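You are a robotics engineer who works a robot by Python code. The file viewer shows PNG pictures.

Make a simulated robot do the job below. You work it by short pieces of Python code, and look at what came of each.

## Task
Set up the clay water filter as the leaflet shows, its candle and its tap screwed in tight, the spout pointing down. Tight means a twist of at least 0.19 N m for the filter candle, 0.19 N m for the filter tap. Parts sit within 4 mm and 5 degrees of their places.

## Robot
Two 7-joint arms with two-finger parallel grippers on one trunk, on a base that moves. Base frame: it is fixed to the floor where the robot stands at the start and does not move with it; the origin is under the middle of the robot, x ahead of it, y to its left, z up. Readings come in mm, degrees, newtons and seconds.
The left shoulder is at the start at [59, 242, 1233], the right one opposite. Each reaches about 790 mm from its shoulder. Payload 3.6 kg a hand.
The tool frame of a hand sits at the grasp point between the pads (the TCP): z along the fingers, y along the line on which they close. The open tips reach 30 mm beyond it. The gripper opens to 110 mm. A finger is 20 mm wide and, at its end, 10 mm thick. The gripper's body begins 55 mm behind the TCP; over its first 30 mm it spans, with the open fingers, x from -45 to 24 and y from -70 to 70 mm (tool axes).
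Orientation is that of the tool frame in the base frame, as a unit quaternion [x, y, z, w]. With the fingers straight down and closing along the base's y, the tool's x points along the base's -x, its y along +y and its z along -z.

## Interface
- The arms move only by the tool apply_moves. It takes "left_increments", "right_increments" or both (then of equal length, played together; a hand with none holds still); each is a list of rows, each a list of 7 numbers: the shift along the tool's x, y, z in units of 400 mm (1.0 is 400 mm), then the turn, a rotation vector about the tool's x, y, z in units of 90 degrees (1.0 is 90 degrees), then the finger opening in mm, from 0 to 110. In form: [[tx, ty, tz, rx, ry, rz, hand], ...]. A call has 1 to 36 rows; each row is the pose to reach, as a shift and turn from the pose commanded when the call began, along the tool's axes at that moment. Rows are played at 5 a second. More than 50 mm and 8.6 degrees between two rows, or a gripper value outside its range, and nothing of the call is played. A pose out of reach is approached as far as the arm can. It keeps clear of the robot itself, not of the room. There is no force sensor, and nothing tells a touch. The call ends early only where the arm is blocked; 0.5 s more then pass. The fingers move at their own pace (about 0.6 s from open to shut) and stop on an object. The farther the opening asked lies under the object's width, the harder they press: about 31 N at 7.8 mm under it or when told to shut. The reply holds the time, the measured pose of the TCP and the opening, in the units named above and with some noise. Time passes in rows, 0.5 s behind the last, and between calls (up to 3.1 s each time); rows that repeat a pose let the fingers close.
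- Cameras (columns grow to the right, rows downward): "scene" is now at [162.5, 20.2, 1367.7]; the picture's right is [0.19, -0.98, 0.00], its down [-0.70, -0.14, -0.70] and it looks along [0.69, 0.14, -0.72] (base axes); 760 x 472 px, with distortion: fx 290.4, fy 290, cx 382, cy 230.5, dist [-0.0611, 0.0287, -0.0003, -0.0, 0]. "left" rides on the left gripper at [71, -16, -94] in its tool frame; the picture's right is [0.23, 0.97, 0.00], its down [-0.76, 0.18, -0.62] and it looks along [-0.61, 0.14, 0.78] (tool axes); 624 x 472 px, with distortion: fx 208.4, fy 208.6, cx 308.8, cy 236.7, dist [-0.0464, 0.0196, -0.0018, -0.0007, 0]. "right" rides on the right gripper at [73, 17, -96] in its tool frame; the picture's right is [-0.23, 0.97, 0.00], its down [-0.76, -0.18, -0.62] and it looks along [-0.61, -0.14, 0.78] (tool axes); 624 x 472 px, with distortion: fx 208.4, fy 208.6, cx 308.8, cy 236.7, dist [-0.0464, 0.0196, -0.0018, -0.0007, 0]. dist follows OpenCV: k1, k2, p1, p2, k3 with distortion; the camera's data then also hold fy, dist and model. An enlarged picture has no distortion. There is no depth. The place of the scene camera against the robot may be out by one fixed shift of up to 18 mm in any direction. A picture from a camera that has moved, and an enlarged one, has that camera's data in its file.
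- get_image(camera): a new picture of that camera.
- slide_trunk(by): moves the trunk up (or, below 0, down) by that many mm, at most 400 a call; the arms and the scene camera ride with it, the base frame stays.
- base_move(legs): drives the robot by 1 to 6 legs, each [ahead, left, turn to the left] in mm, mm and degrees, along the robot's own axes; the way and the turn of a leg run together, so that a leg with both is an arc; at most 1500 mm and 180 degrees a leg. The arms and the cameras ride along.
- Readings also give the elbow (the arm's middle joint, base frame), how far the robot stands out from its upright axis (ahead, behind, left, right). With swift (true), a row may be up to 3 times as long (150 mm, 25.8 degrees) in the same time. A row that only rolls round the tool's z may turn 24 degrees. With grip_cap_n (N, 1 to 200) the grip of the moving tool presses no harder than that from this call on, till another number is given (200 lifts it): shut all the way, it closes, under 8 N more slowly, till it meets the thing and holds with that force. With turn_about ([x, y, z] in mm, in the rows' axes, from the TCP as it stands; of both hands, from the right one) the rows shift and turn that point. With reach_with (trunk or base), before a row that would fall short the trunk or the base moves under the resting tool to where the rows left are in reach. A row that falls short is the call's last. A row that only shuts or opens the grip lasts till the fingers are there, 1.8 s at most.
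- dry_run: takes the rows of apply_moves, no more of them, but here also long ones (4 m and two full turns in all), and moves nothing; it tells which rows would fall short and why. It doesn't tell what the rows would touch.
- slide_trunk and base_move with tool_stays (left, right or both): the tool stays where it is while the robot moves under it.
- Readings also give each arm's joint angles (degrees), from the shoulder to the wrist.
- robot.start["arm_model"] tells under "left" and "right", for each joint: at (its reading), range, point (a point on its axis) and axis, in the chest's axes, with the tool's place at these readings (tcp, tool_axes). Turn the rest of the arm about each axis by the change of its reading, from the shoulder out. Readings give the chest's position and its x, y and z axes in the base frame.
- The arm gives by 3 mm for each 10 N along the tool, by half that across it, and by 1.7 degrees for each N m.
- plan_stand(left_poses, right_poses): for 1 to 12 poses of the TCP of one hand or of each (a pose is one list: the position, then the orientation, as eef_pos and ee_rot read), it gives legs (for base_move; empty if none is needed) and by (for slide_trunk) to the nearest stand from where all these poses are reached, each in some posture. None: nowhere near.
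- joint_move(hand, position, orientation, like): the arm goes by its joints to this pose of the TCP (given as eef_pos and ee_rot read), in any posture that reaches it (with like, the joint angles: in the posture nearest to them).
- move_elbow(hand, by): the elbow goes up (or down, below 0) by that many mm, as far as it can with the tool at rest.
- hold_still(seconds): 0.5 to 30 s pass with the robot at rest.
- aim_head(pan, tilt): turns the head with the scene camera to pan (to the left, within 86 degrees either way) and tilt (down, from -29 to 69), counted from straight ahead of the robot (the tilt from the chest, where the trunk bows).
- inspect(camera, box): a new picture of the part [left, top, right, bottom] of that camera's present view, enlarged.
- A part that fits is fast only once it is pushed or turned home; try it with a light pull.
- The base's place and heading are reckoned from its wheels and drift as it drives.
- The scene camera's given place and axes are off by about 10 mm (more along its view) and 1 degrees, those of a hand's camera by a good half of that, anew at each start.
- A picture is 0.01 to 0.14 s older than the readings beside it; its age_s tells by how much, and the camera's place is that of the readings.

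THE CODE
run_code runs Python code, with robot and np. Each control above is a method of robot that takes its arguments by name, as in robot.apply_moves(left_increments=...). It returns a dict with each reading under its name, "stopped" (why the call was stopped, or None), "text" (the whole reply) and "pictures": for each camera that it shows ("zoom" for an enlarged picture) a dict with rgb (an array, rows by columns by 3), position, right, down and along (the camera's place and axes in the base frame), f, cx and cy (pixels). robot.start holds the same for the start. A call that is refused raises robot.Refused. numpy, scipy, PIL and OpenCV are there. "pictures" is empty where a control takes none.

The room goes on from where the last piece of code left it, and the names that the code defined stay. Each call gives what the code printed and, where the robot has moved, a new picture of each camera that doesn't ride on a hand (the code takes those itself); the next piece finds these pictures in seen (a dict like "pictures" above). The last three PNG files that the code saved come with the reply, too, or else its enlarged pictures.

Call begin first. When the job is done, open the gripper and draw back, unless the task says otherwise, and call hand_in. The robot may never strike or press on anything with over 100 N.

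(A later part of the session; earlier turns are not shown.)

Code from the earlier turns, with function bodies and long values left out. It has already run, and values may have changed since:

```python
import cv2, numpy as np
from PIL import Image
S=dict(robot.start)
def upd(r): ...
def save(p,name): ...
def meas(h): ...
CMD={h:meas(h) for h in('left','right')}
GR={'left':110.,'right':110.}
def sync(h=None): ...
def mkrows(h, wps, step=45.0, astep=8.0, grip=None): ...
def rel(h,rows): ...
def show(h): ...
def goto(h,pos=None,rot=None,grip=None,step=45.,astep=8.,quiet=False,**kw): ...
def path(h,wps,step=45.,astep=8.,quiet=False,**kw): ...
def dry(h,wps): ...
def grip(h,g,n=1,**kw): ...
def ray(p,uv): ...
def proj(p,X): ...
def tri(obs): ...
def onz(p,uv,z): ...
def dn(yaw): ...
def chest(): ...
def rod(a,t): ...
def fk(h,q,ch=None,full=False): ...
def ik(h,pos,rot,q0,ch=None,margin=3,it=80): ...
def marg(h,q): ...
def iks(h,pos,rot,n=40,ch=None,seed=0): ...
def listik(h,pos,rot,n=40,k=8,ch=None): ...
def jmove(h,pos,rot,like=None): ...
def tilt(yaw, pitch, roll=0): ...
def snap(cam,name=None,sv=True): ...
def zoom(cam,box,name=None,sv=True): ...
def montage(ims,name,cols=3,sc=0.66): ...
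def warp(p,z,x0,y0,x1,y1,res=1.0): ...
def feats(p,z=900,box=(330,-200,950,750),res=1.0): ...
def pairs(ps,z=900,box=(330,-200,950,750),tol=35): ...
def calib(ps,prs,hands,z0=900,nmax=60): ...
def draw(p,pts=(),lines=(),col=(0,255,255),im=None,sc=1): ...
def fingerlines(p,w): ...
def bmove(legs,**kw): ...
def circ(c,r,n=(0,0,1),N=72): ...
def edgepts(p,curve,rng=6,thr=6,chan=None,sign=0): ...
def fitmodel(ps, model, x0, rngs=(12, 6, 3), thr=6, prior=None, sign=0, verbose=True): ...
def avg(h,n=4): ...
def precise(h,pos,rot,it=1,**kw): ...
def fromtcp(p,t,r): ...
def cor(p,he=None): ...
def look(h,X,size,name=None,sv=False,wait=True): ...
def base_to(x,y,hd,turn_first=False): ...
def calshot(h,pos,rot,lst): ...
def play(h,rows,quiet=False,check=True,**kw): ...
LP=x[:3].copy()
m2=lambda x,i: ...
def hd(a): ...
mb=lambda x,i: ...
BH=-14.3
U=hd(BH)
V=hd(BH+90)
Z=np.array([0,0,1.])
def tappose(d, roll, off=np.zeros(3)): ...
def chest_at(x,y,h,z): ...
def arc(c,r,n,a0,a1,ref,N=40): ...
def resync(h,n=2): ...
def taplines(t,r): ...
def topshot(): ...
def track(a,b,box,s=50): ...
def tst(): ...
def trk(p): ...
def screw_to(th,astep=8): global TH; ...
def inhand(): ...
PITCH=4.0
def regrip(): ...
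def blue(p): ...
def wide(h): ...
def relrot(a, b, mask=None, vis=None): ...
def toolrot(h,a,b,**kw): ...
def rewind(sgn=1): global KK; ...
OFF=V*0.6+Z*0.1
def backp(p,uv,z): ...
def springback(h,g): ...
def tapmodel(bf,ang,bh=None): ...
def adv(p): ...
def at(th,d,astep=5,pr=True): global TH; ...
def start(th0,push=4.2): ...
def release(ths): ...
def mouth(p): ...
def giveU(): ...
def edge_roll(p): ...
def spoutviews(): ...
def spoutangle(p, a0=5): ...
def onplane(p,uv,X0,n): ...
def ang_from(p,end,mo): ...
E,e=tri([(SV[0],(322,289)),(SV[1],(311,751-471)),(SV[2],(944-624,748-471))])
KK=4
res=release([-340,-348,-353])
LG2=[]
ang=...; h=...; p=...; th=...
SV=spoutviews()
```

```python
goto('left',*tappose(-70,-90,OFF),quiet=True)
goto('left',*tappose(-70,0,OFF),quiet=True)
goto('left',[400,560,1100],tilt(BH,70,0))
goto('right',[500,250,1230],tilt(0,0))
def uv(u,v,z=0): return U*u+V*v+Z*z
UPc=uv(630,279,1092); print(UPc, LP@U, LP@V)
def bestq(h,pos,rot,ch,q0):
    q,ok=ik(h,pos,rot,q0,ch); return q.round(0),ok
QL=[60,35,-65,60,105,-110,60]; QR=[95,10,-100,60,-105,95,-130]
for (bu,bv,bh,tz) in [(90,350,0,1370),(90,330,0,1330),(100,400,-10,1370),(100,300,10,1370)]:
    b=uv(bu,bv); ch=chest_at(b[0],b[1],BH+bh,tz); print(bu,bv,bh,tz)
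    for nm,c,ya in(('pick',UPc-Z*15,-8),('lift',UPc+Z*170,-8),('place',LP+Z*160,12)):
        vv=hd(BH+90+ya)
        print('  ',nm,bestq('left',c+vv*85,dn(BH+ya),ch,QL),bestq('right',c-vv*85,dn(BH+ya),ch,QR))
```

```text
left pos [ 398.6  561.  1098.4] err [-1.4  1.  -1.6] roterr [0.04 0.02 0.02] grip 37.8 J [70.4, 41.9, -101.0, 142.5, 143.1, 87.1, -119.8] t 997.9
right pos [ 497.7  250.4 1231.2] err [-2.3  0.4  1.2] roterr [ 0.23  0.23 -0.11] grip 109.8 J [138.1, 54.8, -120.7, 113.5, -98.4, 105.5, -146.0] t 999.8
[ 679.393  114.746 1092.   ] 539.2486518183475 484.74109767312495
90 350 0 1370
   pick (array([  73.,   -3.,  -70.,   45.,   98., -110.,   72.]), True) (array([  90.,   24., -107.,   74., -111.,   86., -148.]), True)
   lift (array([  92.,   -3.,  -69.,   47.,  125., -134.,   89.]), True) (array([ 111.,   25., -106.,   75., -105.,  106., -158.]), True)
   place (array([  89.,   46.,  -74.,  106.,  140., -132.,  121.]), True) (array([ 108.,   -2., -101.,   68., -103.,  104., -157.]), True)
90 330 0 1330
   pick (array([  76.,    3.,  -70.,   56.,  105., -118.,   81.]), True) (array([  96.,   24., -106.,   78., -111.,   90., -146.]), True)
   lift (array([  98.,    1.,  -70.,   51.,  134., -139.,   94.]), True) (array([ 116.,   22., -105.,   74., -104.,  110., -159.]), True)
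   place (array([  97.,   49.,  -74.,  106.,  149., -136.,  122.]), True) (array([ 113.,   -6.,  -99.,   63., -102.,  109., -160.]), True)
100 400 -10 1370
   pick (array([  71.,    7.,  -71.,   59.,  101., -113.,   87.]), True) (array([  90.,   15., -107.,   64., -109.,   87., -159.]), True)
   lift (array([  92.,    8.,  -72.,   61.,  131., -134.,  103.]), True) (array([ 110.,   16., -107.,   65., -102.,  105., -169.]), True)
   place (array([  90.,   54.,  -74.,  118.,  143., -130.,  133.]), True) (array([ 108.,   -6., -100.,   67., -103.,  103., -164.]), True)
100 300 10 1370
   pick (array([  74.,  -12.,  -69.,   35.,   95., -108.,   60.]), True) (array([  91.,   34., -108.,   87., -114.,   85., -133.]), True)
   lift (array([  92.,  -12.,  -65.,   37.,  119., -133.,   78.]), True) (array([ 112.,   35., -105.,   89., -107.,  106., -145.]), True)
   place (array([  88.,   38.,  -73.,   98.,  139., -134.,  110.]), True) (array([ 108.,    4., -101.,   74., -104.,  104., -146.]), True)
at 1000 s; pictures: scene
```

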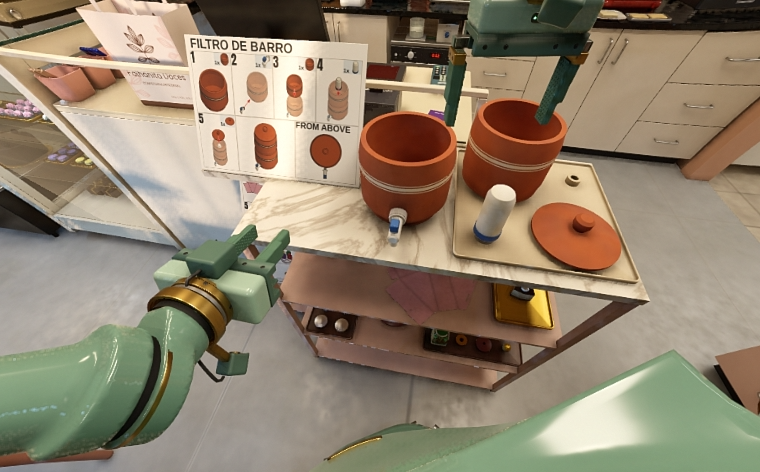

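```python
goto('left',[420,600,1150],tilt(BH,70,0))
r=upd(robot.slide_trunk(by=110)); print(r['stopped'],S['chest position']); sync(); show('left'); show('right')
jmove('left',[430,700,1300],dn(16),like=[85,60,-75,100,130,-125,85])
goto('right',[490,260,1300],dn(5))
b=uv(90,350); print(b)
base_to(b[0],b[1],BH-3,turn_first=True)
upd(robot.aim_head(pan=0,tilt=45)); show('left'); show('right')
```

```text
left pos [ 420.3  599.5 1149.8] err [ 0.3 -0.5 -0.2] roterr [0.07 0.02 0.18] grip 37.8 J [79.4, 50.3, -95.4, 143.8, 160.5, 76.8, -118.8] t 1000.7
None [48.8, 405.2, 1403.9]
left pos [ 420.6  601.3 1258.3] err [0. 0. 0.] roterr [0. 0. 0.] grip 37.8 J [73.2, 50.4, -90.9, 140.7, 163.4, 73.2, -120.9] t 1002.5
right pos [ 499.4  249.1 1339.3] err [0. 0. 0.] roterr [0. 0. 0.] grip 109.8 J [124.0, 55.5, -107.8, 110.1, -107.3, 113.4, -149.0] t 1002.5
left pos [ 429.8  699.9 1300.6] err [-0.2 -0.1  0.6] roterr [ 0.23  0.03 -0.02] grip 37.8 J [102.7, 38.0, -89.7, 97.0, 139.9, -118.6, 99.8] t 1006.8
right pos [ 489.1  259.8 1301. ] err [-0.9 -0.2  1. ] roterr [0.11 0.   0.04] grip 109.8 J [118.3, 55.8, -106.6, 114.1, -108.8, 108.7, -148.1] t 1007.4
[173.661 316.926   0.   ]
None [167.9, 317.7, -17.8] [512.0, 319.0, 475.0, 554.0]
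left pos [ 660.7  347.3 1301.3] err [ 0.1 -0.2  0. ] roterr [0. 0. 0.] grip 37.8 J [102.7, 38.0, -89.7, 97.0, 139.9, -118.6, 99.7] t 1013.2
right pos [ 469.4  -52.4 1300.3] err [ 0.1 -0.2 -0.1] roterr [0. 0. 0.] grip 109.8 J [118.2, 55.7, -106.6, 114.0, -108.8, 108.8, -148.1] t 1013.2
at 1013 s; pictures: scene
```

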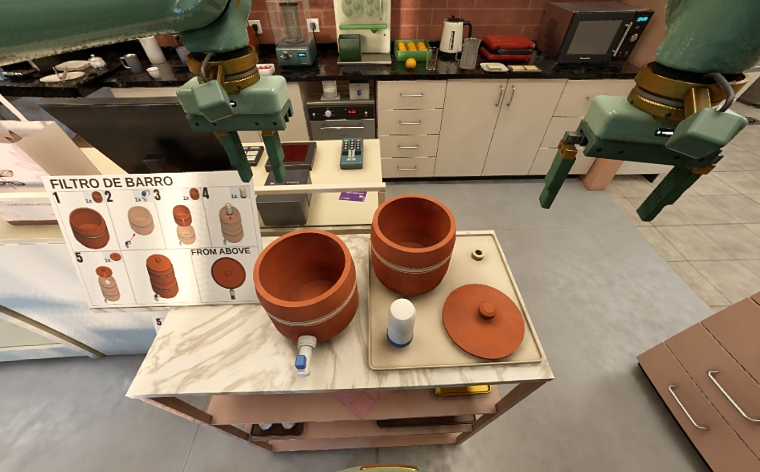

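```python
grip('left',110,n=2,quiet=True)
PV=[]
def shot(h,pos,rot,box=(130,0,490,270)):
    goto(h,pos,rot,quiet=True); upd(robot.hold_still(seconds=0.5)); return cor(zoom(h,box,sv=False))
LVs=[shot('left',p,r) for p,r in [([660,330,1260],dn(-20)),([600,370,1240],dn(-30)),([630,260,1240],dn(-5))]]
goto('left',[580,430,1290],dn(-20),quiet=True)
RVs=[shot('right',p,r) for p,r in [([620,60,1240],dn(-10)),([700,100,1240],dn(-20)),([660,170,1230],dn(-40))]]
m=lambda x,i:[circ(x[:3],x[3])]
xl=fitmodel(LVs,m,[*LP,79.4],rngs=(14,8,3)); xu=fitmodel(RVs,m,[*UPc,79.4],rngs=(16,10,6,3))
montage([draw(p,lines=m(xl,0)+m(xu,0)) for p in LVs+RVs],'m',cols=3,sc=.7)
```

```text
fit [ 640.81  331.65 1088.49   78.83] n 216 med 0.51
fit [ 682.15  107.01 1088.36   89.66] n 111 med 1.25
at 1027 s; pictures: scene, m.png
```

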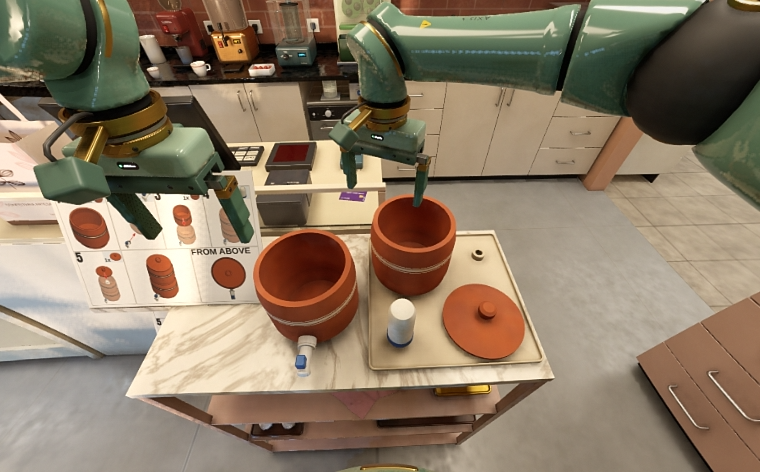

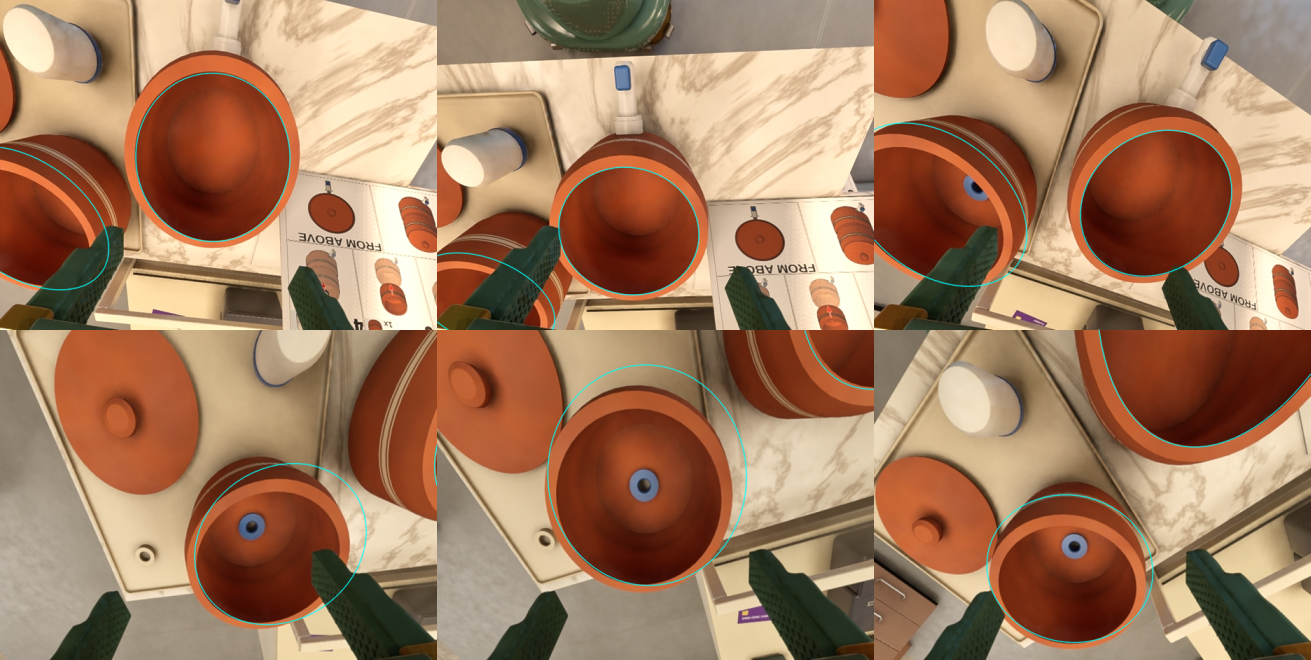

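```python
g=lambda k,u,v:((u-437*k)/.7,(v-330)/.7)
c0,e=tri([(RVs[0],g(0,267,553)),(RVs[1],g(1,639,494)),(RVs[2],g(2,1067,585))]); print(c0,e)
so,e=tri([(RVs[0],g(0,251.5,526)),(RVs[1],g(1,644,485.5)),(RVs[2],g(2,1074,546))]); print('socket',so,e)
xu=fitmodel(RVs,m,[so[0],so[1],1075,76],rngs=(12,6,3)); 
xo=fitmodel(RVs,lambda x,i:[circ(xu[:3],x[0])],[xu[3]+10.5],rngs=(4,3))
montage([draw(p,lines=m(xu,0)+[circ(xu[:3],xo[0]),circ(so,17)]) for p in RVs+LVs[2:]],'m',cols=2,sc=1)
```

```text
[ 677.004  100.448 1079.525] [3.1, 3.6, 5.8]
socket [687.285  93.585 945.832] [0.9, 0.7, 0.9]
fit [ 687.72   93.55 1086.98   77.81] n 213 med 0.49
fit [88.12] n 207 med 0.5
at 1027 s; pictures: m.png
```

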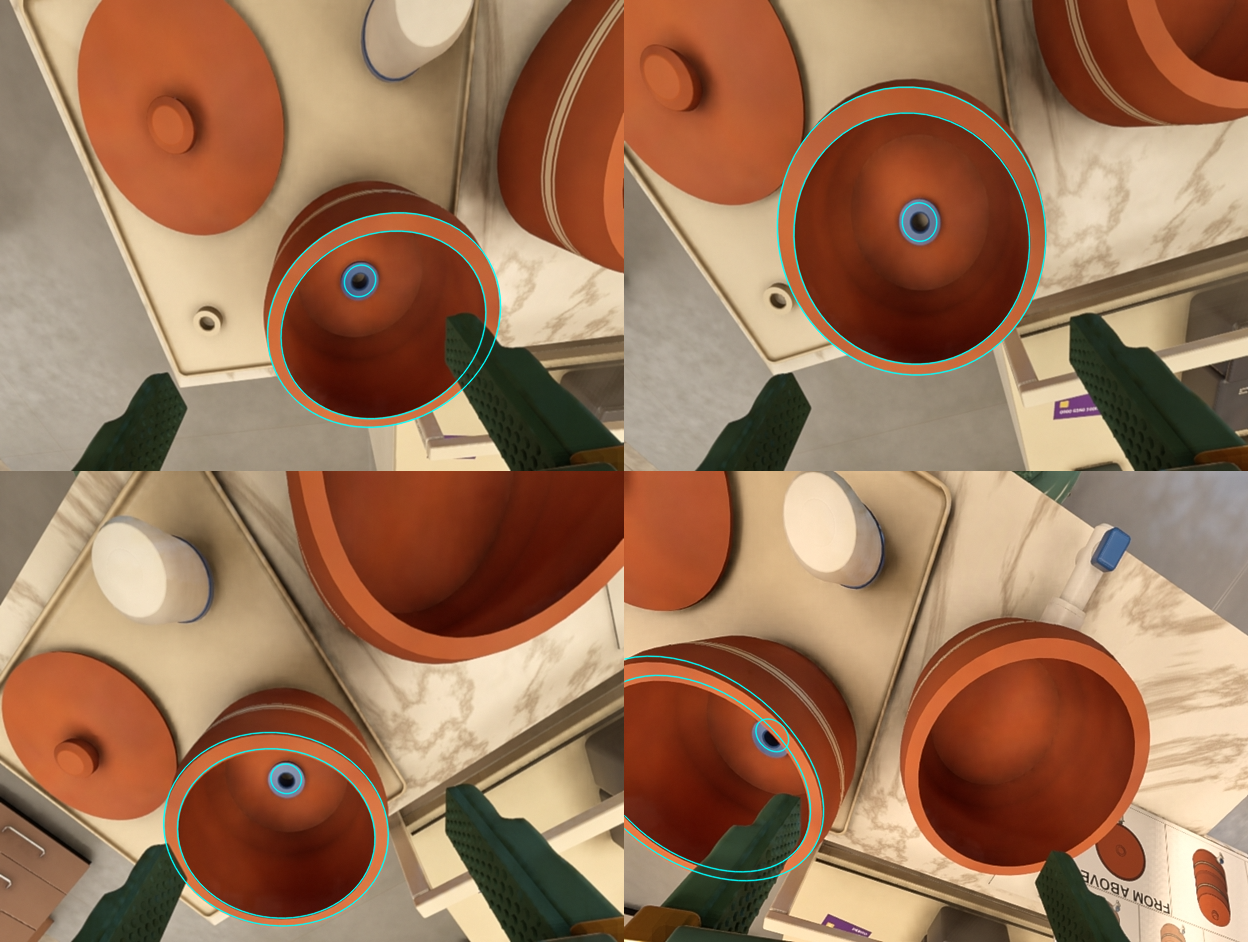

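```python
RVs.append(shot('right',[570,40,1180],tilt(-5,20)))
goto('right',[560,-60,1250],dn(-10),quiet=True)
LVs.append(shot('left',[620,200,1200],tilt(-45,10)))
goto('left',[600,400,1260],dn(-20),quiet=True)
m2=lambda x,i:[circ(x[:3],x[3]),circ(x[:3],x[4])]
allv=RVs+LVs[2:]
xu=fitmodel(allv,m2,[688,93,1089,77.5,87.7],rngs=(6,4,3))
xl=fitmodel(LVs+RVs[2:3],m2,[*xl,89.3],rngs=(4,3))
montage([draw(p,lines=m2(xu,0)+m2(xl,0)) for p in allv[2:]],'m',cols=2,sc=1)
```

```text
fit [ 687.3    94.14 1089.09   77.11   87.36] n 734 med 0.5
fit [ 640.8   331.71 1088.56   78.76   88.9 ] n 522 med 0.7
at 1034 s; pictures: scene, m.png
```

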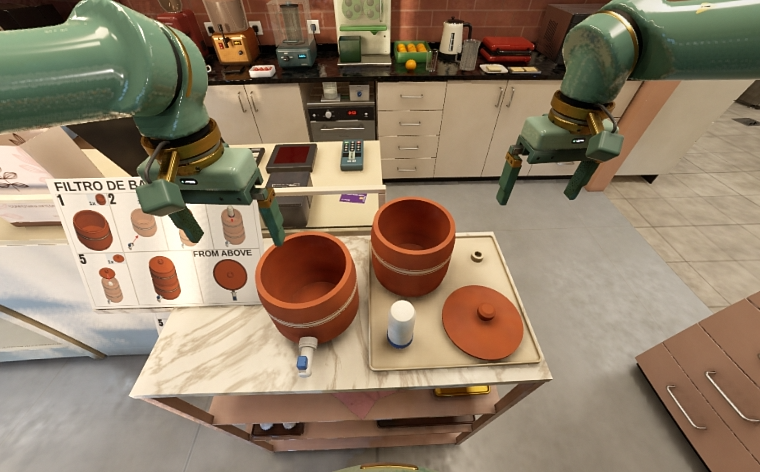

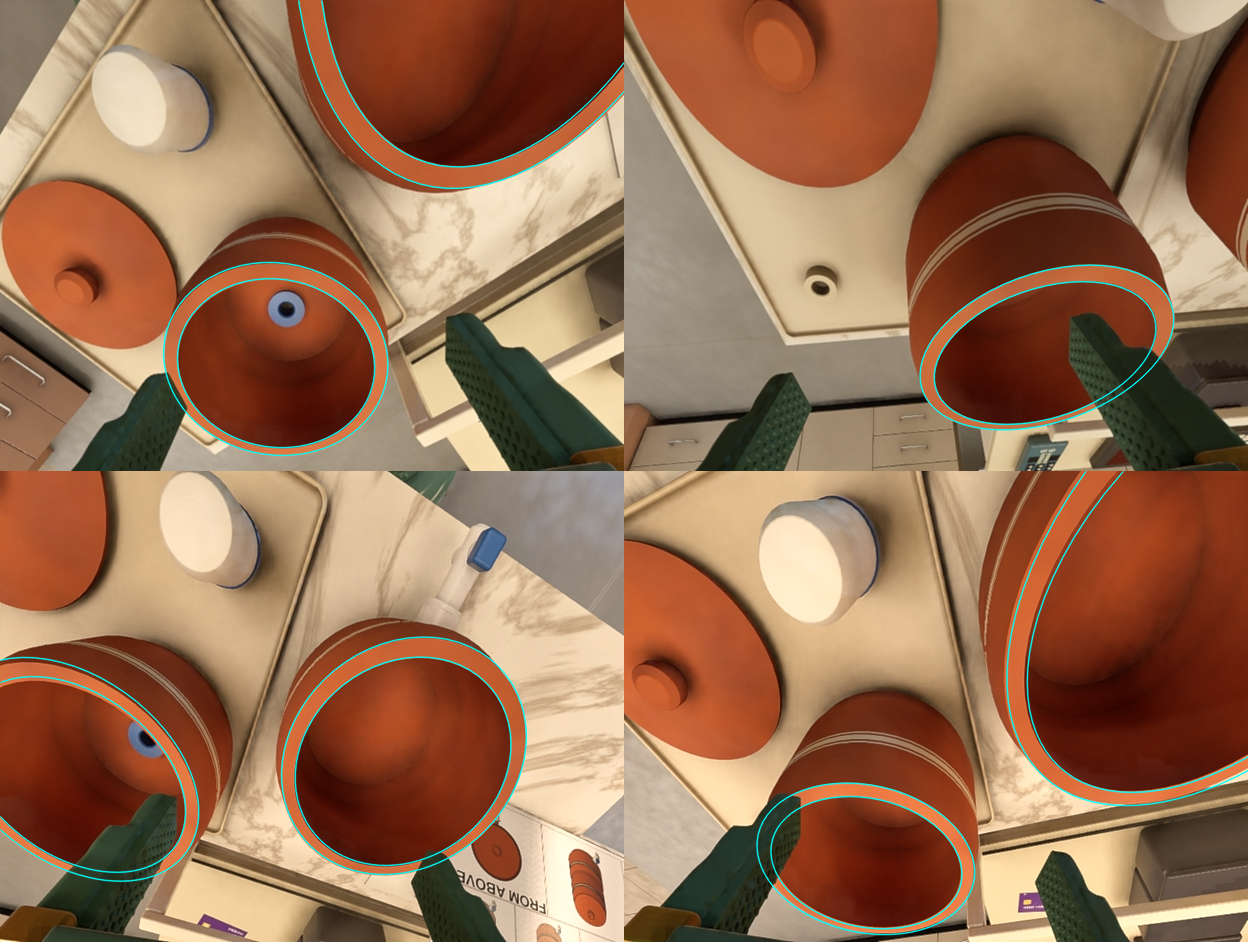

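```python
UP=xu[:3].copy(); LP=xl[:3].copy()
def play2(rl,rr,quiet=False,check=True,**kw):
    args=dict(left_increments=rel('left',rl),right_increments=rel('right',rr))
    if check:
        t=robot.dry_run(**args)['text']
        if 'fall short' in t: print('DRY:',t); raise RuntimeError('dry')
    r=upd(robot.apply_moves(**args,**kw))
    for h,rows in(('left',rl),('right',rr)): CMD[h]=(rows[-1][0].copy(),rows[-1][1]); GR[h]=rows[-1][2]
    if r['stopped'] or 'short' in r['text']:
        print('STOPPED',r['stopped'],r['text']); show('left'); show('right'); raise RuntimeError('stopped')
    if not quiet: show('left'); show('right')
    return r
RG=84.5
def potposes(c,yaw):
    vv=hd(yaw+90); return (c+vv*RG,dn(yaw)),(c-vv*RG,dn(yaw))
POT=None
def potmove(c,yaw=None,g=None,step=15,ease=True,**kw):
    global POT
    c0,y0=POT; yaw=y0 if yaw is None else yaw; c=np.array(c,float)
    n=max(1,int(np.ceil(np.linalg.norm(c-c0)/step)),int(np.ceil(abs(yaw-y0)/3)))
    s=np.linspace(0,1,n+1)[1:]
    if ease and n>3: s=0.5*(1-np.cos(np.pi*s))
    rl=[];rr=[]
    for a in s:
        L_,R_=potposes(c0+(c-c0)*a,y0+(yaw-y0)*a); rl.append((*L_,GR['left'] if g is None else g)); rr.append((*R_,GR['right'] if g is None else g))
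    r=play2(rl,rr,**kw); POT=(c,yaw); return r
YP=BH-8
L_,R_=potposes(UP+Z*60,YP)
goto('right',R_[0]+hd(YP-90)*10,R_[1],grip=46)
goto('left',L_[0]+Z*50+hd(YP+90)*30,L_[1],grip=46)
POT=(UP+Z*60,YP)
goto('left',*L_); goto('right',*R_)
for h in('left','right'): resync(h)
potmove(UP+Z*45)
a=look('left',L_[0]-Z*55,200); b=look('right',R_[0]-Z*55,200)
montage([draw(p,lines=m2(xu,0)+fingerlines(p,46)) for p in(a,b)],'m',cols=2,sc=1)
```

```text
right pos [ 652.6    5.5 1148. ] err [ 1.16  -1.208 -1.085] roterr [-0.05  0.36  0.29] grip 46.3 J [93.7, 19.6, -109.9, 65.3, -105.2, 88.1, -157.6] t 1035.0
left pos [ 731.9  198.8 1198. ] err [ 1.154 -1.277 -1.085] roterr [0.13 0.09 0.29] grip 45.7 J [87.0, 4.6, -85.6, 48.7, 119.7, -110.0, 75.0] t 1036.6
left pos [ 719.7  171.5 1147. ] err [ 0.337 -0.821 -2.085] roterr [ 0.09 -0.13  0.4 ] grip 45.7 J [82.0, -1.5, -86.3, 41.5, 113.1, -103.4, 71.0] t 1037.8
right pos [ 655.4   15.4 1148.5] err [ 0.165 -0.56  -0.585] roterr [ 0.13  0.09 -0.19] grip 46.3 J [93.6, 18.3, -109.7, 64.6, -105.2, 88.2, -156.6] t 1038.5
left pos [ 719.6  172.2 1133.6] err [ 0.237 -0.121 -0.485] roterr [ 0.09 -0.13 -0.19] grip 45.7 J [80.7, -1.8, -86.4, 40.7, 111.7, -101.9, 69.4] t 1041.3
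right pos [ 654.8   17.5 1134.8] err [-0.435  1.54   0.715] roterr [0.16 0.2  0.29] grip 46.3 J [92.0, 17.7, -109.8, 63.7, -105.5, 86.8, -156.6] t 1041.3
at 1042 s; pictures: scene, m.png
```

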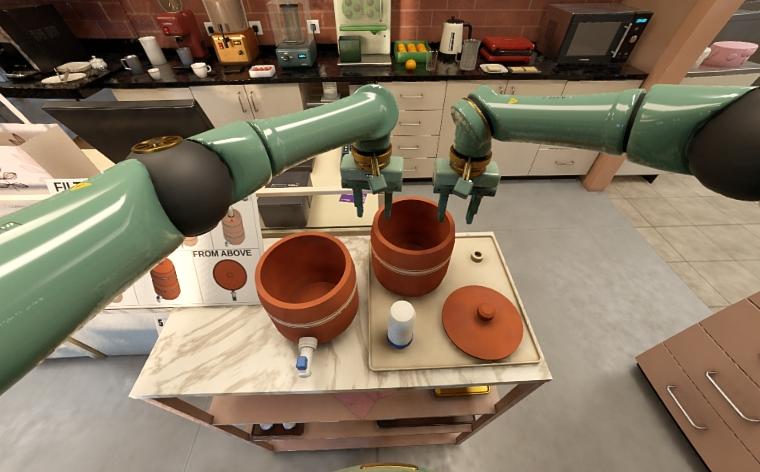

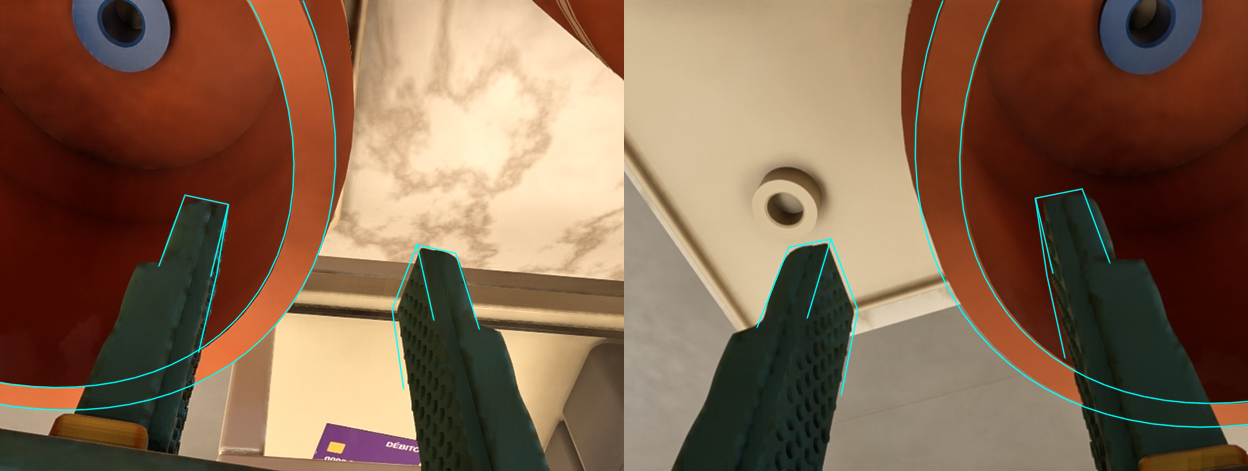

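```python
DZ=-12
potmove(UP+Z*DZ,step=10)
def drypot(wps):
    rl=[];rr=[]
    for c,y in wps:
        a,b=potposes(c,y); rl.append((*a,GR['left'])); rr.append((*b,GR['right']))
    print(robot.dry_run(left_increments=rel('left',rl),right_increments=rel('right',rr))['text'])
HI=1089+DZ+190
wps=[(UP+Z*(DZ+k),YP) for k in(50,100,150,190)]+[(np.r_[(UP+(LP-UP)*s)[:2],HI],YP+8*s) for s in(.25,.5,.75,1)]+[(np.r_[LP[:2],HI-45],YP+8)]
drypot(wps)
```

```text
left pos [ 721.1  171.8 1078.1] err [ 1.737 -0.521  1.015] roterr [ 0.   0.  -0.3] grip 45.7 J [75.4, -6.4, -86.5, 30.0, 106.0, -94.6, 60.6] t 1043.8
right pos [ 655.6   17.4 1077.8] err [0.365 1.44  0.715] roterr [0.16 0.2  0.29] grip 46.3 J [85.4, 15.5, -110.2, 58.3, -106.2, 81.3, -156.4] t 1043.8
every row is in reach
at 1044 s; pictures: scene
```

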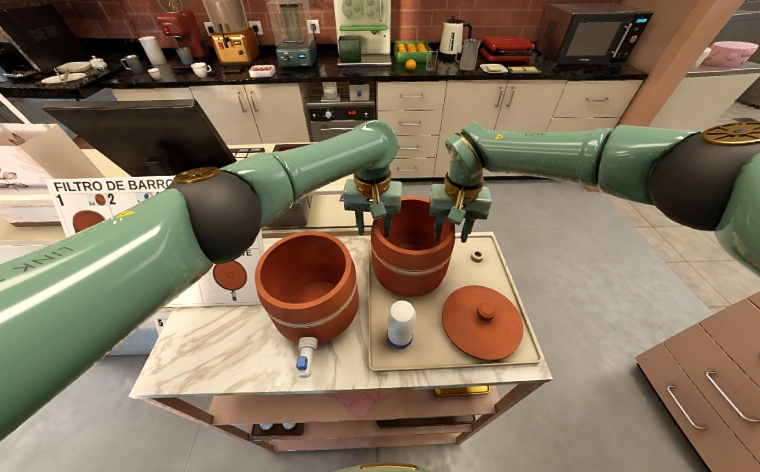

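```python
potmove(POT[0],g=24,quiet=True); potmove(POT[0],g=0,quiet=True); potmove(POT[0],g=0)
def both():
    upd(robot.hold_still(seconds=0.5))
    return [cor(zoom(h,[130,20,490,292],sv=False)) for h in('left','right')]
A0=both()
potmove(POT[0]+Z*12,step=3)
A1=both(); show('left'); show('right')
def rimfit(ps,c): return fitmodel(ps,lambda x,i:[circ(x[:3],77.1),circ(x[:3],87.4)],c,rngs=(8,4,3))
c0=rimfit(A0,UP); c1=rimfit(A1,UP+Z*9)
montage([draw(p,lines=[circ(c,77.1),circ(c,87.4)]) for ps,c in((A0,c0),(A1,c1)) for p in ps],'m',cols=2,sc=1)
```

```text
left pos [ 719.4  171.9 1077.6] err [ 0.037 -0.421  0.515] roterr [ 1.44 -0.4  -1.47] grip 13.7 J [75.5, -7.5, -87.0, 28.9, 105.6, -95.6, 60.2] t 1045.4
right pos [ 656.5   15.6 1077.6] err [ 1.265 -0.36   0.515] roterr [-1.46  0.29 -0.77] grip 13.8 J [85.8, 14.8, -111.0, 58.2, -107.1, 81.8, -154.6] t 1045.4
left pos [ 718.9  172.5 1084.8] err [-0.463  0.179 -4.285] roterr [ 1.82 -0.24 -1.49] grip 12.9 J [76.2, -6.3, -86.7, 31.7, 106.3, -97.4, 62.4] t 1047.1
right pos [ 656.5   15.6 1084.6] err [ 1.265 -0.36  -4.485] roterr [-1.64  0.56 -0.9 ] grip 13.6 J [86.9, 15.0, -111.3, 59.2, -107.1, 82.8, -154.2] t 1047.1
left pos [ 718.9  172.5 1084.8] err [-0.463  0.179 -4.285] roterr [ 1.69 -0.33 -1.49] grip 12.9 J [76.2, -6.3, -86.8, 31.7, 106.3, -97.4, 62.4] t 1047.6
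right pos [ 656.4   15.7 1084.6] err [ 1.165 -0.26  -4.485] roterr [-1.64  0.56 -0.9 ] grip 13.6 J [86.9, 15.0, -111.3, 59.1, -107.1, 82.8, -154.3] t 1047.6
fit [ 689.31   93.68 1086.61] n 64 med 0.41
fit [ 688.34   93.9  1095.63] n 60 med 0.6
at 1048 s; pictures: scene, m.png
```

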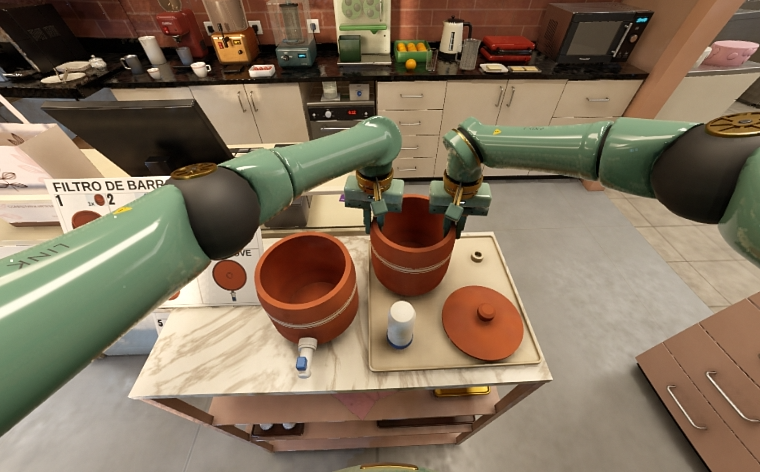

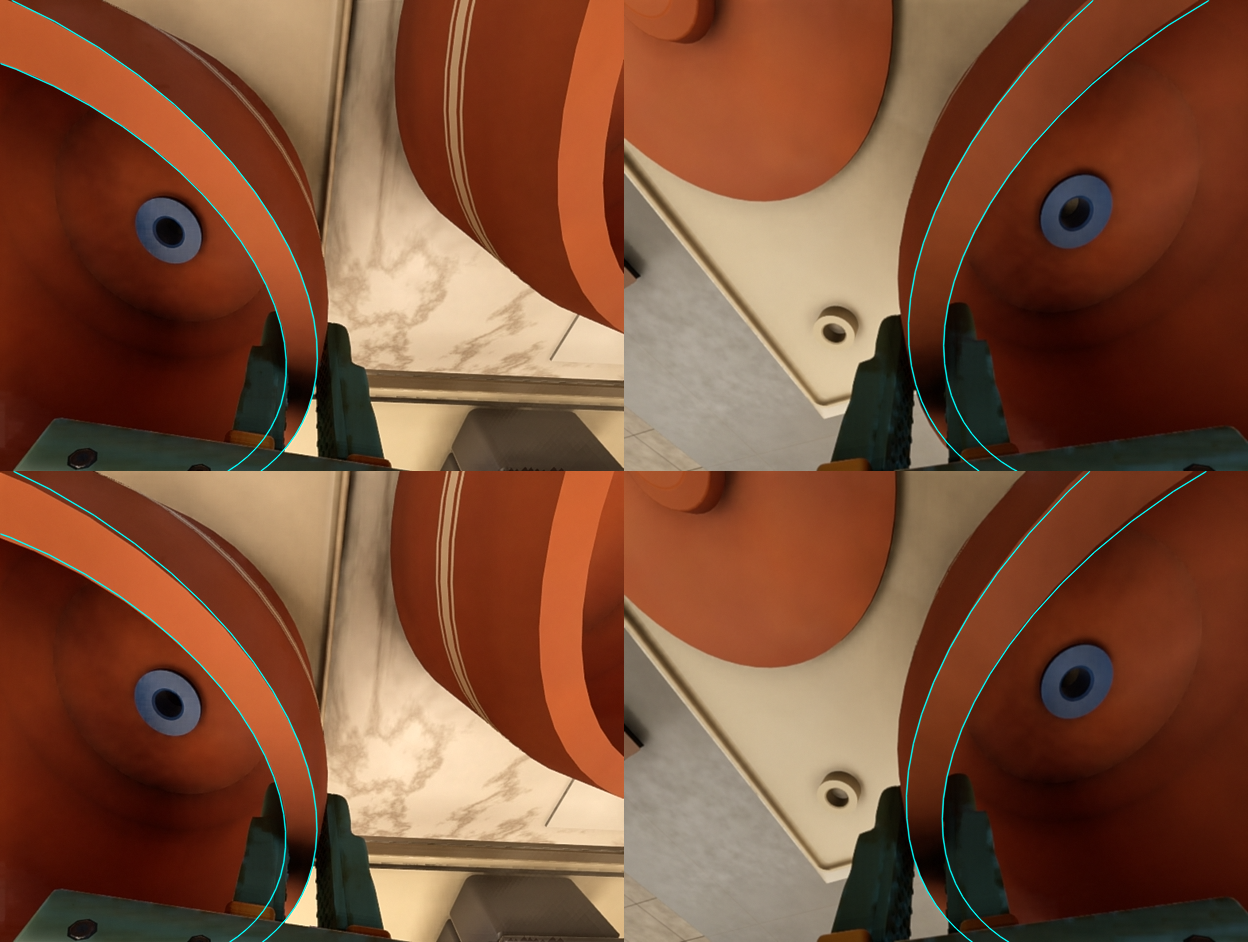

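```python
potmove(POT[0]+Z*20,step=4)
upd(robot.hold_still(seconds=2)); A2=both(); show('left'); show('right')
for a,b,box in((A0[0],A2[0],(125,190,215,275)),(A0[1],A2[1],(405,165,500,260))): print(track(a,b,box,s=25))
s=snap('scene'); z=zoom('scene',[330,160,500,330],'z')
```

```text
left pos [ 717.5  172.1 1106. ] err [-1.863 -0.221 -3.085] roterr [ 1.82 -0.24 -1.6 ] grip 12.9 J [77.9, -4.6, -86.0, 35.8, 107.9, -100.5, 65.7] t 1049.0
right pos [ 657.3   16.  1104.8] err [ 2.065  0.04  -4.285] roterr [-1.64  0.56 -0.9 ] grip 13.6 J [89.3, 15.9, -111.2, 61.3, -106.8, 84.5, -154.3] t 1049.0
left pos [ 717.4  172.1 1105.9] err [-1.963 -0.221 -3.185] roterr [ 1.82 -0.24 -1.6 ] grip 12.9 J [77.9, -4.5, -86.1, 35.9, 107.9, -100.5, 65.8] t 1051.5
right pos [ 657.2   16.  1104.7] err [ 1.965  0.04  -4.385] roterr [-1.64  0.56 -0.9 ] grip 13.6 J [89.3, 15.9, -111.2, 61.3, -106.8, 84.5, -154.3] t 1051.5
(array([-1.004,  1.527], dtype=float32), 0.9919003248214722)
(array([ 0.381, -1.223], dtype=float32), 0.9796954989433289)
at 1051 s; pictures: scene, z.png
```

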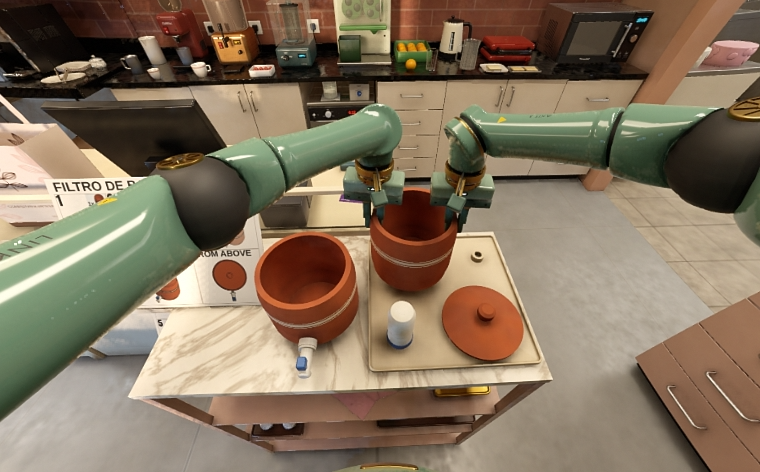

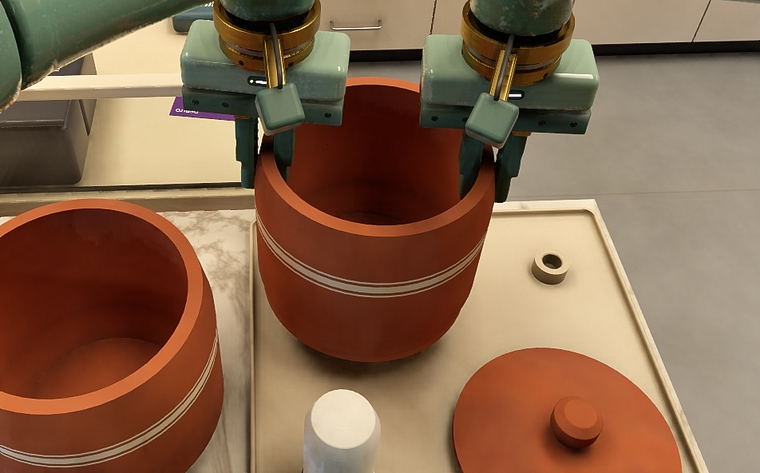

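```python
def slipchk():
    A=both()
    print([ (track(a,b,box,s=25)[0].round(1)) for a,b,box in((A0[0],A[0],(125,190,215,275)),(A0[1],A[1],(405,165,500,260)))]); return A
potmove(np.r_[UP[:2],HI+3],step=10); A=slipchk()
z=zoom('scene',[230,60,530,340],'z')
```

```text
left pos [ 719.   171.3 1265.1] err [-0.363 -1.021 -4.9  ] roterr [ 1.82 -0.24 -1.6 ] grip 12.8 J [94.3, -1.9, -84.0, 42.2, 127.9, -120.9, 79.2] t 1055.1
right pos [ 658.5   16.5 1266.2] err [ 3.265  0.54  -3.8  ] roterr [-1.76  0.58 -0.9 ] grip 13.4 J [107.5, 17.5, -110.8, 65.2, -102.0, 101.1, -162.0] t 1055.1
[array([-3.8,  8.9], dtype=float32), array([11.8,  4.2], dtype=float32)]
at 1056 s; pictures: scene, z.png
```

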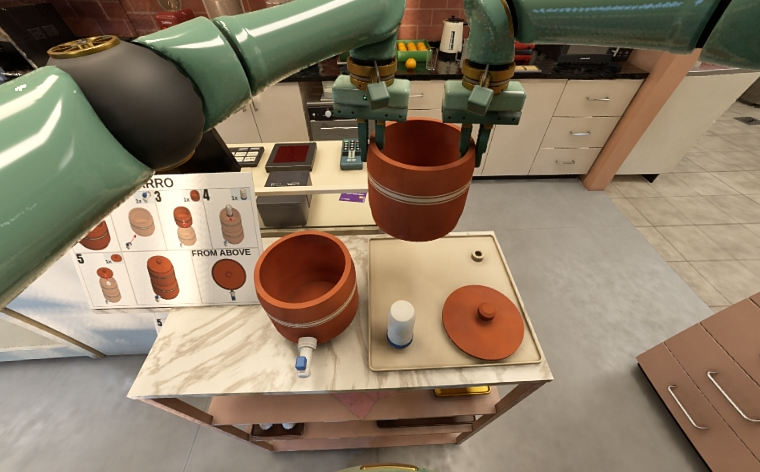

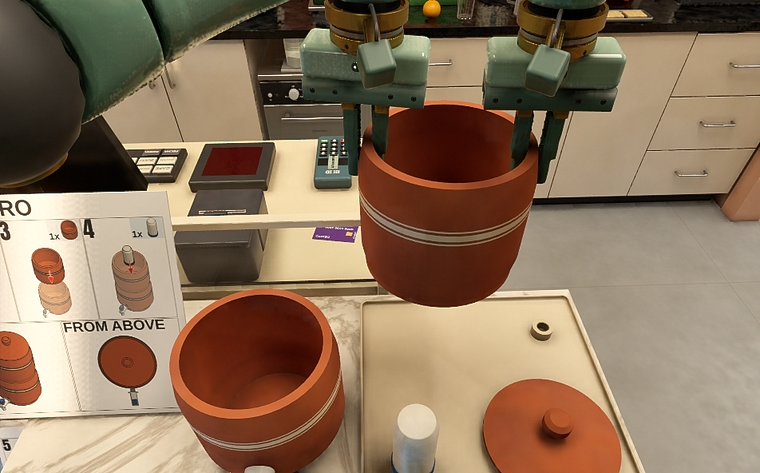

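```python
def nrm(a,b): 
    n=np.array([np.tan(np.radians(a)),np.tan(np.radians(b)),1]); return n/np.linalg.norm(n)
def potfit(ps,c,tl=(0,0)):
    mm=lambda x,i:[circ(x[:3],77.1,nrm(*x[3:5]),N=180),circ(x[:3],87.4,nrm(*x[3:5]),N=180),circ(x[:3]-nrm(*x[3:5])*143.3,20,nrm(*x[3:5]))]
    x=fitmodel(ps,mm,[*c,*tl],rngs=(14,8,4,3)); return x,mm(x,0)
x0,L0=potfit(A0,UP); x1,L1=potfit(A,[688,94,1276])
montage([draw(p,lines=L) for ps,L in((A0,L0),(A,L1)) for p in ps],'m',cols=2,sc=1)
```

```text
fit [ 688.43   94.33 1090.63   -0.45    0.09] n 297 med 0.45
fit [ 689.18   95.01 1285.68    0.61   -0.09] n 231 med 0.47
at 1056 s; pictures: m.png
```

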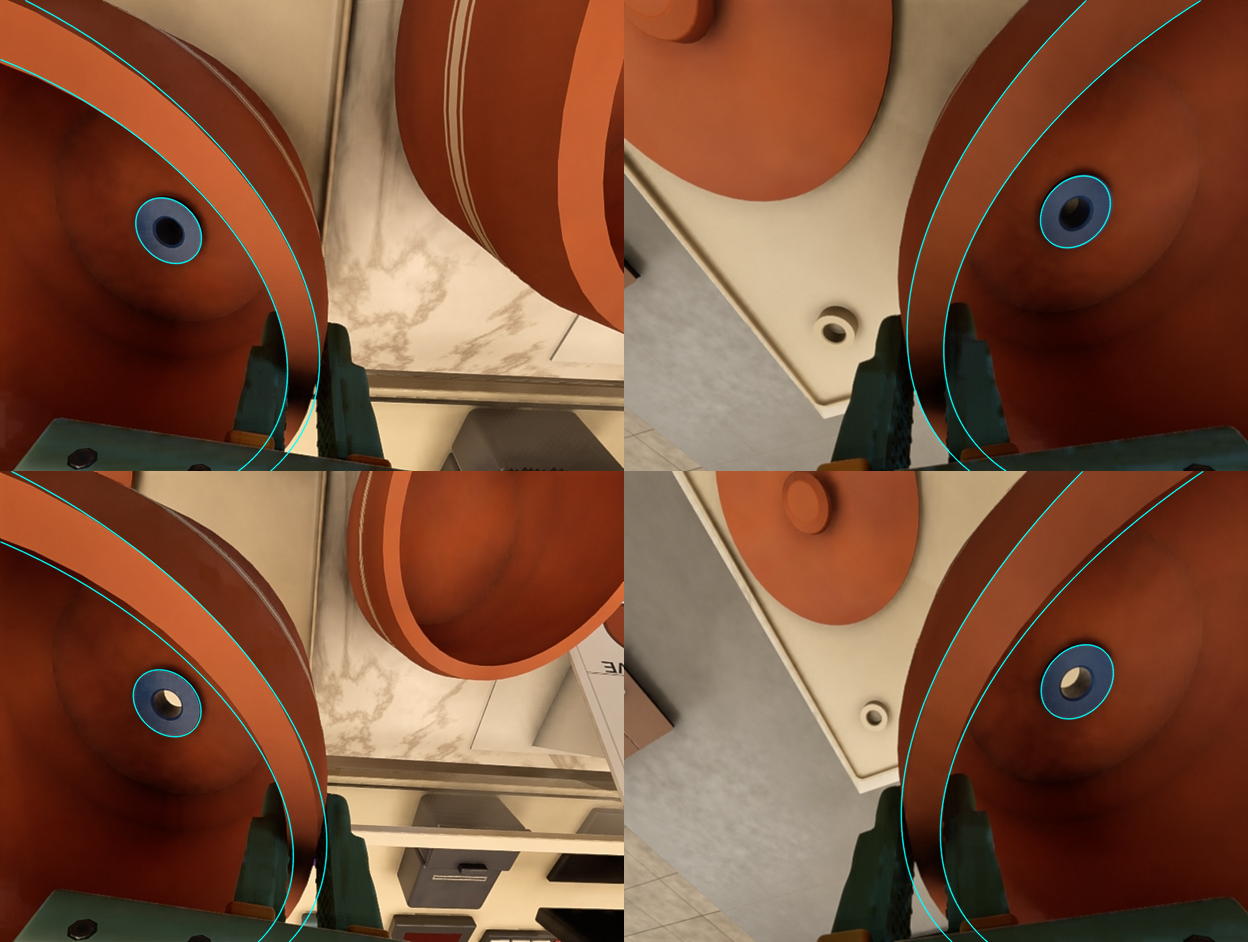

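```python
t=(np.array(S['left_eef_pos'])+np.array(S['right_eef_pos']))/2; print('mid',t,'cmd',POT[0])
potmove(np.r_[LP[:2],HI+3],yaw=YP-4,step=12)
A=both()
def socket(ps,c):
    return fitmodel(ps,lambda x,i:[circ(x[:3],20)],c,rngs=(12,6,3))
so=socket(A,[LP[0],LP[1],1136])
t=(np.array(S['left_eef_pos'])+np.array(S['right_eef_pos']))/2; print('mid',t,'LP',LP)
z=zoom('scene',[190,100,430,380],'z')
montage([draw(p,lines=[circ(so,20),circ(LP,88.9)]) for p in A],'m',cols=2,sc=1)
```

```text
mid [ 688.75   93.8  1265.6 ] cmd [ 687.299   94.14  1270.   ]
left pos [ 678.7  407.3 1266.4] err [ 0.459 -0.161 -3.6  ] roterr [ 1.62 -0.61 -1.47] grip 13.3 J [94.5, 47.1, -85.2, 100.8, 133.8, -121.1, 85.2] t 1060.2
right pos [ 605.9  256.4 1266.2] err [ 2.538  0.445 -3.8  ] roterr [-1.32  0.9  -0.99] grip 13.5 J [107.6, -4.7, -102.8, 72.6, -101.1, 100.4, -127.2] t 1060.2
fit [ 642.56  333.31 1140.66] n 146 med 0.26
mid [ 642.25  331.95 1266.3 ] LP [ 640.802  331.708 1088.56 ]
at 1061 s; pictures: scene, z.png, m.png
```

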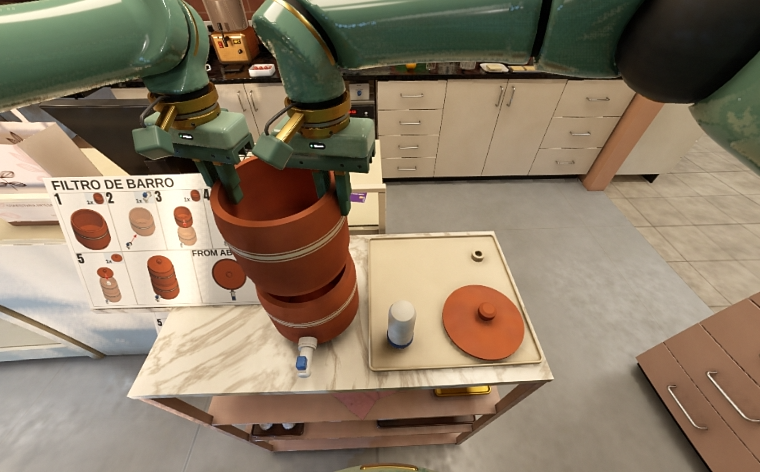

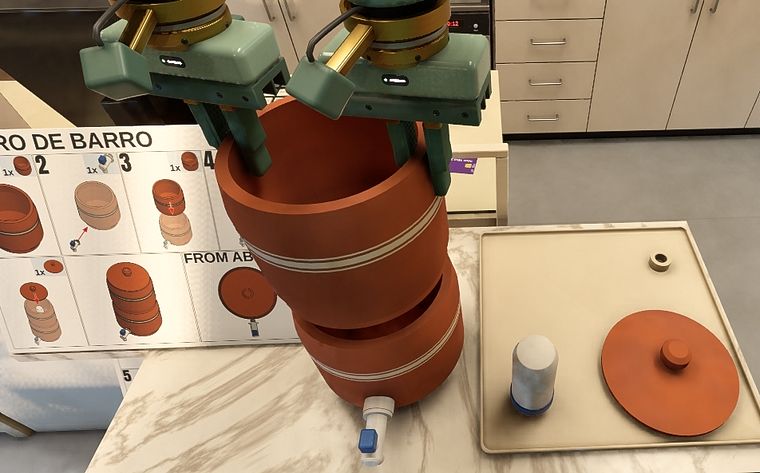

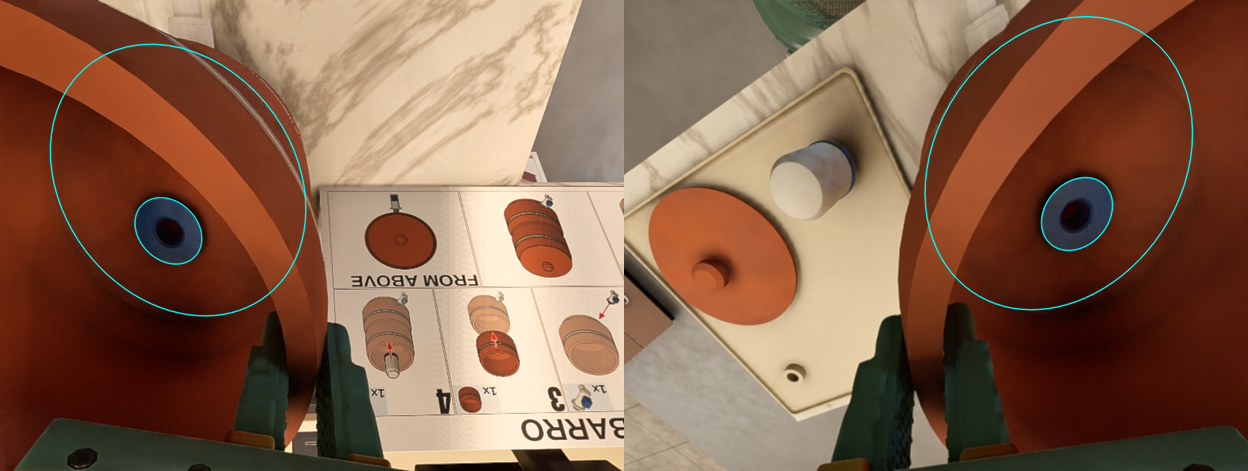

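```python
CXY=LP[:2]+[-1.2,-1.0]
def sag():
    return [round(S[h+'_eef_pos'][2]-CMD[h][0][2],1) for h in('left','right')]
for z in [1258,1251,1247,1243,1239,1235,1231,1227,1223,1219,1215,1211]:
    potmove(np.r_[CXY,z],step=4,ease=False,quiet=True); s_=sag()
    t=(np.array(S['left_eef_pos'])+np.array(S['right_eef_pos']))/2
    print(z,s_,t)
    if np.mean(s_)>-1.2: break
z=zoom('scene',[220,200,400,360],'z')
```

```text
1258 [np.float64(-4.6), np.float64(-4.5)] [ 640.75  331.5  1253.45]
1251 [np.float64(-4.3), np.float64(-5.2)] [ 641.25  331.2  1246.25]
1247 [np.float64(-4.7), np.float64(-2.7)] [ 641.15  331.1  1243.3 ]
1243 [np.float64(-4.0), np.float64(-3.1)] [ 640.35  330.3  1239.45]
1239 [np.float64(-3.2), np.float64(-3.3)] [ 641.8   331.15 1235.75]
1235 [np.float64(-2.6), np.float64(-3.0)] [ 640.65  331.25 1232.2 ]
1231 [np.float64(1.4), np.float64(0.7)] [ 640.5   330.9  1232.05]
at 1066 s; pictures: scene, z.png
```

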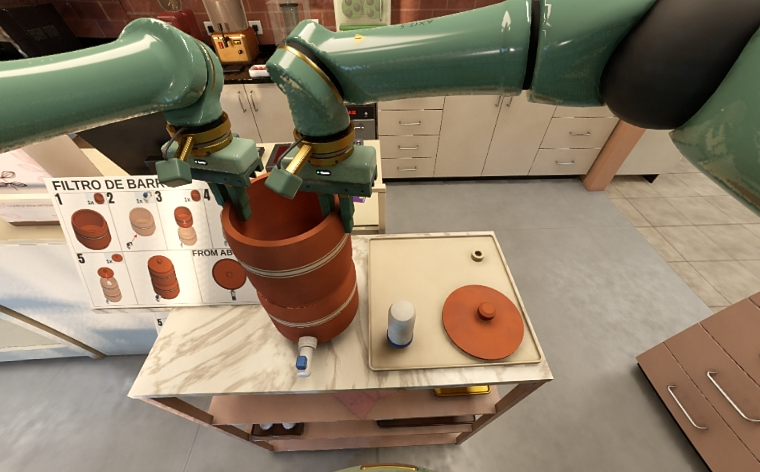

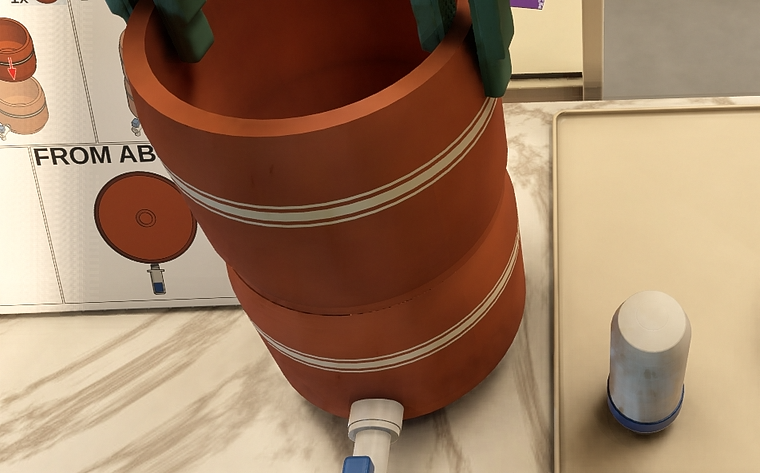

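```python
potmove(POT[0],g=22,quiet=True); potmove(POT[0],g=44,quiet=True); potmove(POT[0],g=44,quiet=True)
potmove(POT[0]+Z*80,step=15)
goto('right',[540,60,1340],dn(-25),grip=110)
r=upd(robot.slide_trunk(by=110)); print(r['stopped'],S['chest position']); sync()
SVs=[shot('left',p,r) for p,r in [([700,335,1400],dn(-25)),([640,370,1380],dn(-35)),([670,280,1390],dn(0))]]
mm=lambda x,i:[circ(x[:3],77.1,nrm(*x[3:5])),circ(x[:3],87.4,nrm(*x[3:5]))]
xs=fitmodel(SVs,mm,[641,331.5,1243.5,0,0],rngs=(6,4,3)); so=socket(SVs,[641,331.5,1101])
montage([draw(p,lines=mm(xs,0)+[circ(so,20)]) for p in SVs],'m',cols=2,sc=1)
```

```text
left pos [ 679.8  407.8 1310.9] err [ 2.759  1.339 -0.1  ] roterr [ 0.03  0.11 -0.19] grip 44.5 J [100.5, 46.6, -85.4, 98.2, 141.9, -124.9, 87.5] t 1069.9
right pos [ 600.5  256.7 1311.3] err [-1.662  1.745  0.3  ] roterr [-0.06  0.25  0.17] grip 43.5 J [111.4, -3.3, -99.2, 72.9, -100.8, 104.8, -130.6] t 1069.9
right pos [ 539.    60.5 1340.4] err [-1.   0.5  0.4] roterr [ 0.31 -0.19  0.4 ] grip 109.6 J [118.8, 31.6, -103.4, 99.6, -100.4, 106.2, -141.8] t 1071.4
None [174.5, 313.8, 1517.3]
fit [ 641.5   330.65 1240.64    0.06   -0.73] n 343 med 0.33
fit [ 641.56  328.03 1063.28] n 116 med 1.22
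at 1079 s; pictures: scene, m.png
```

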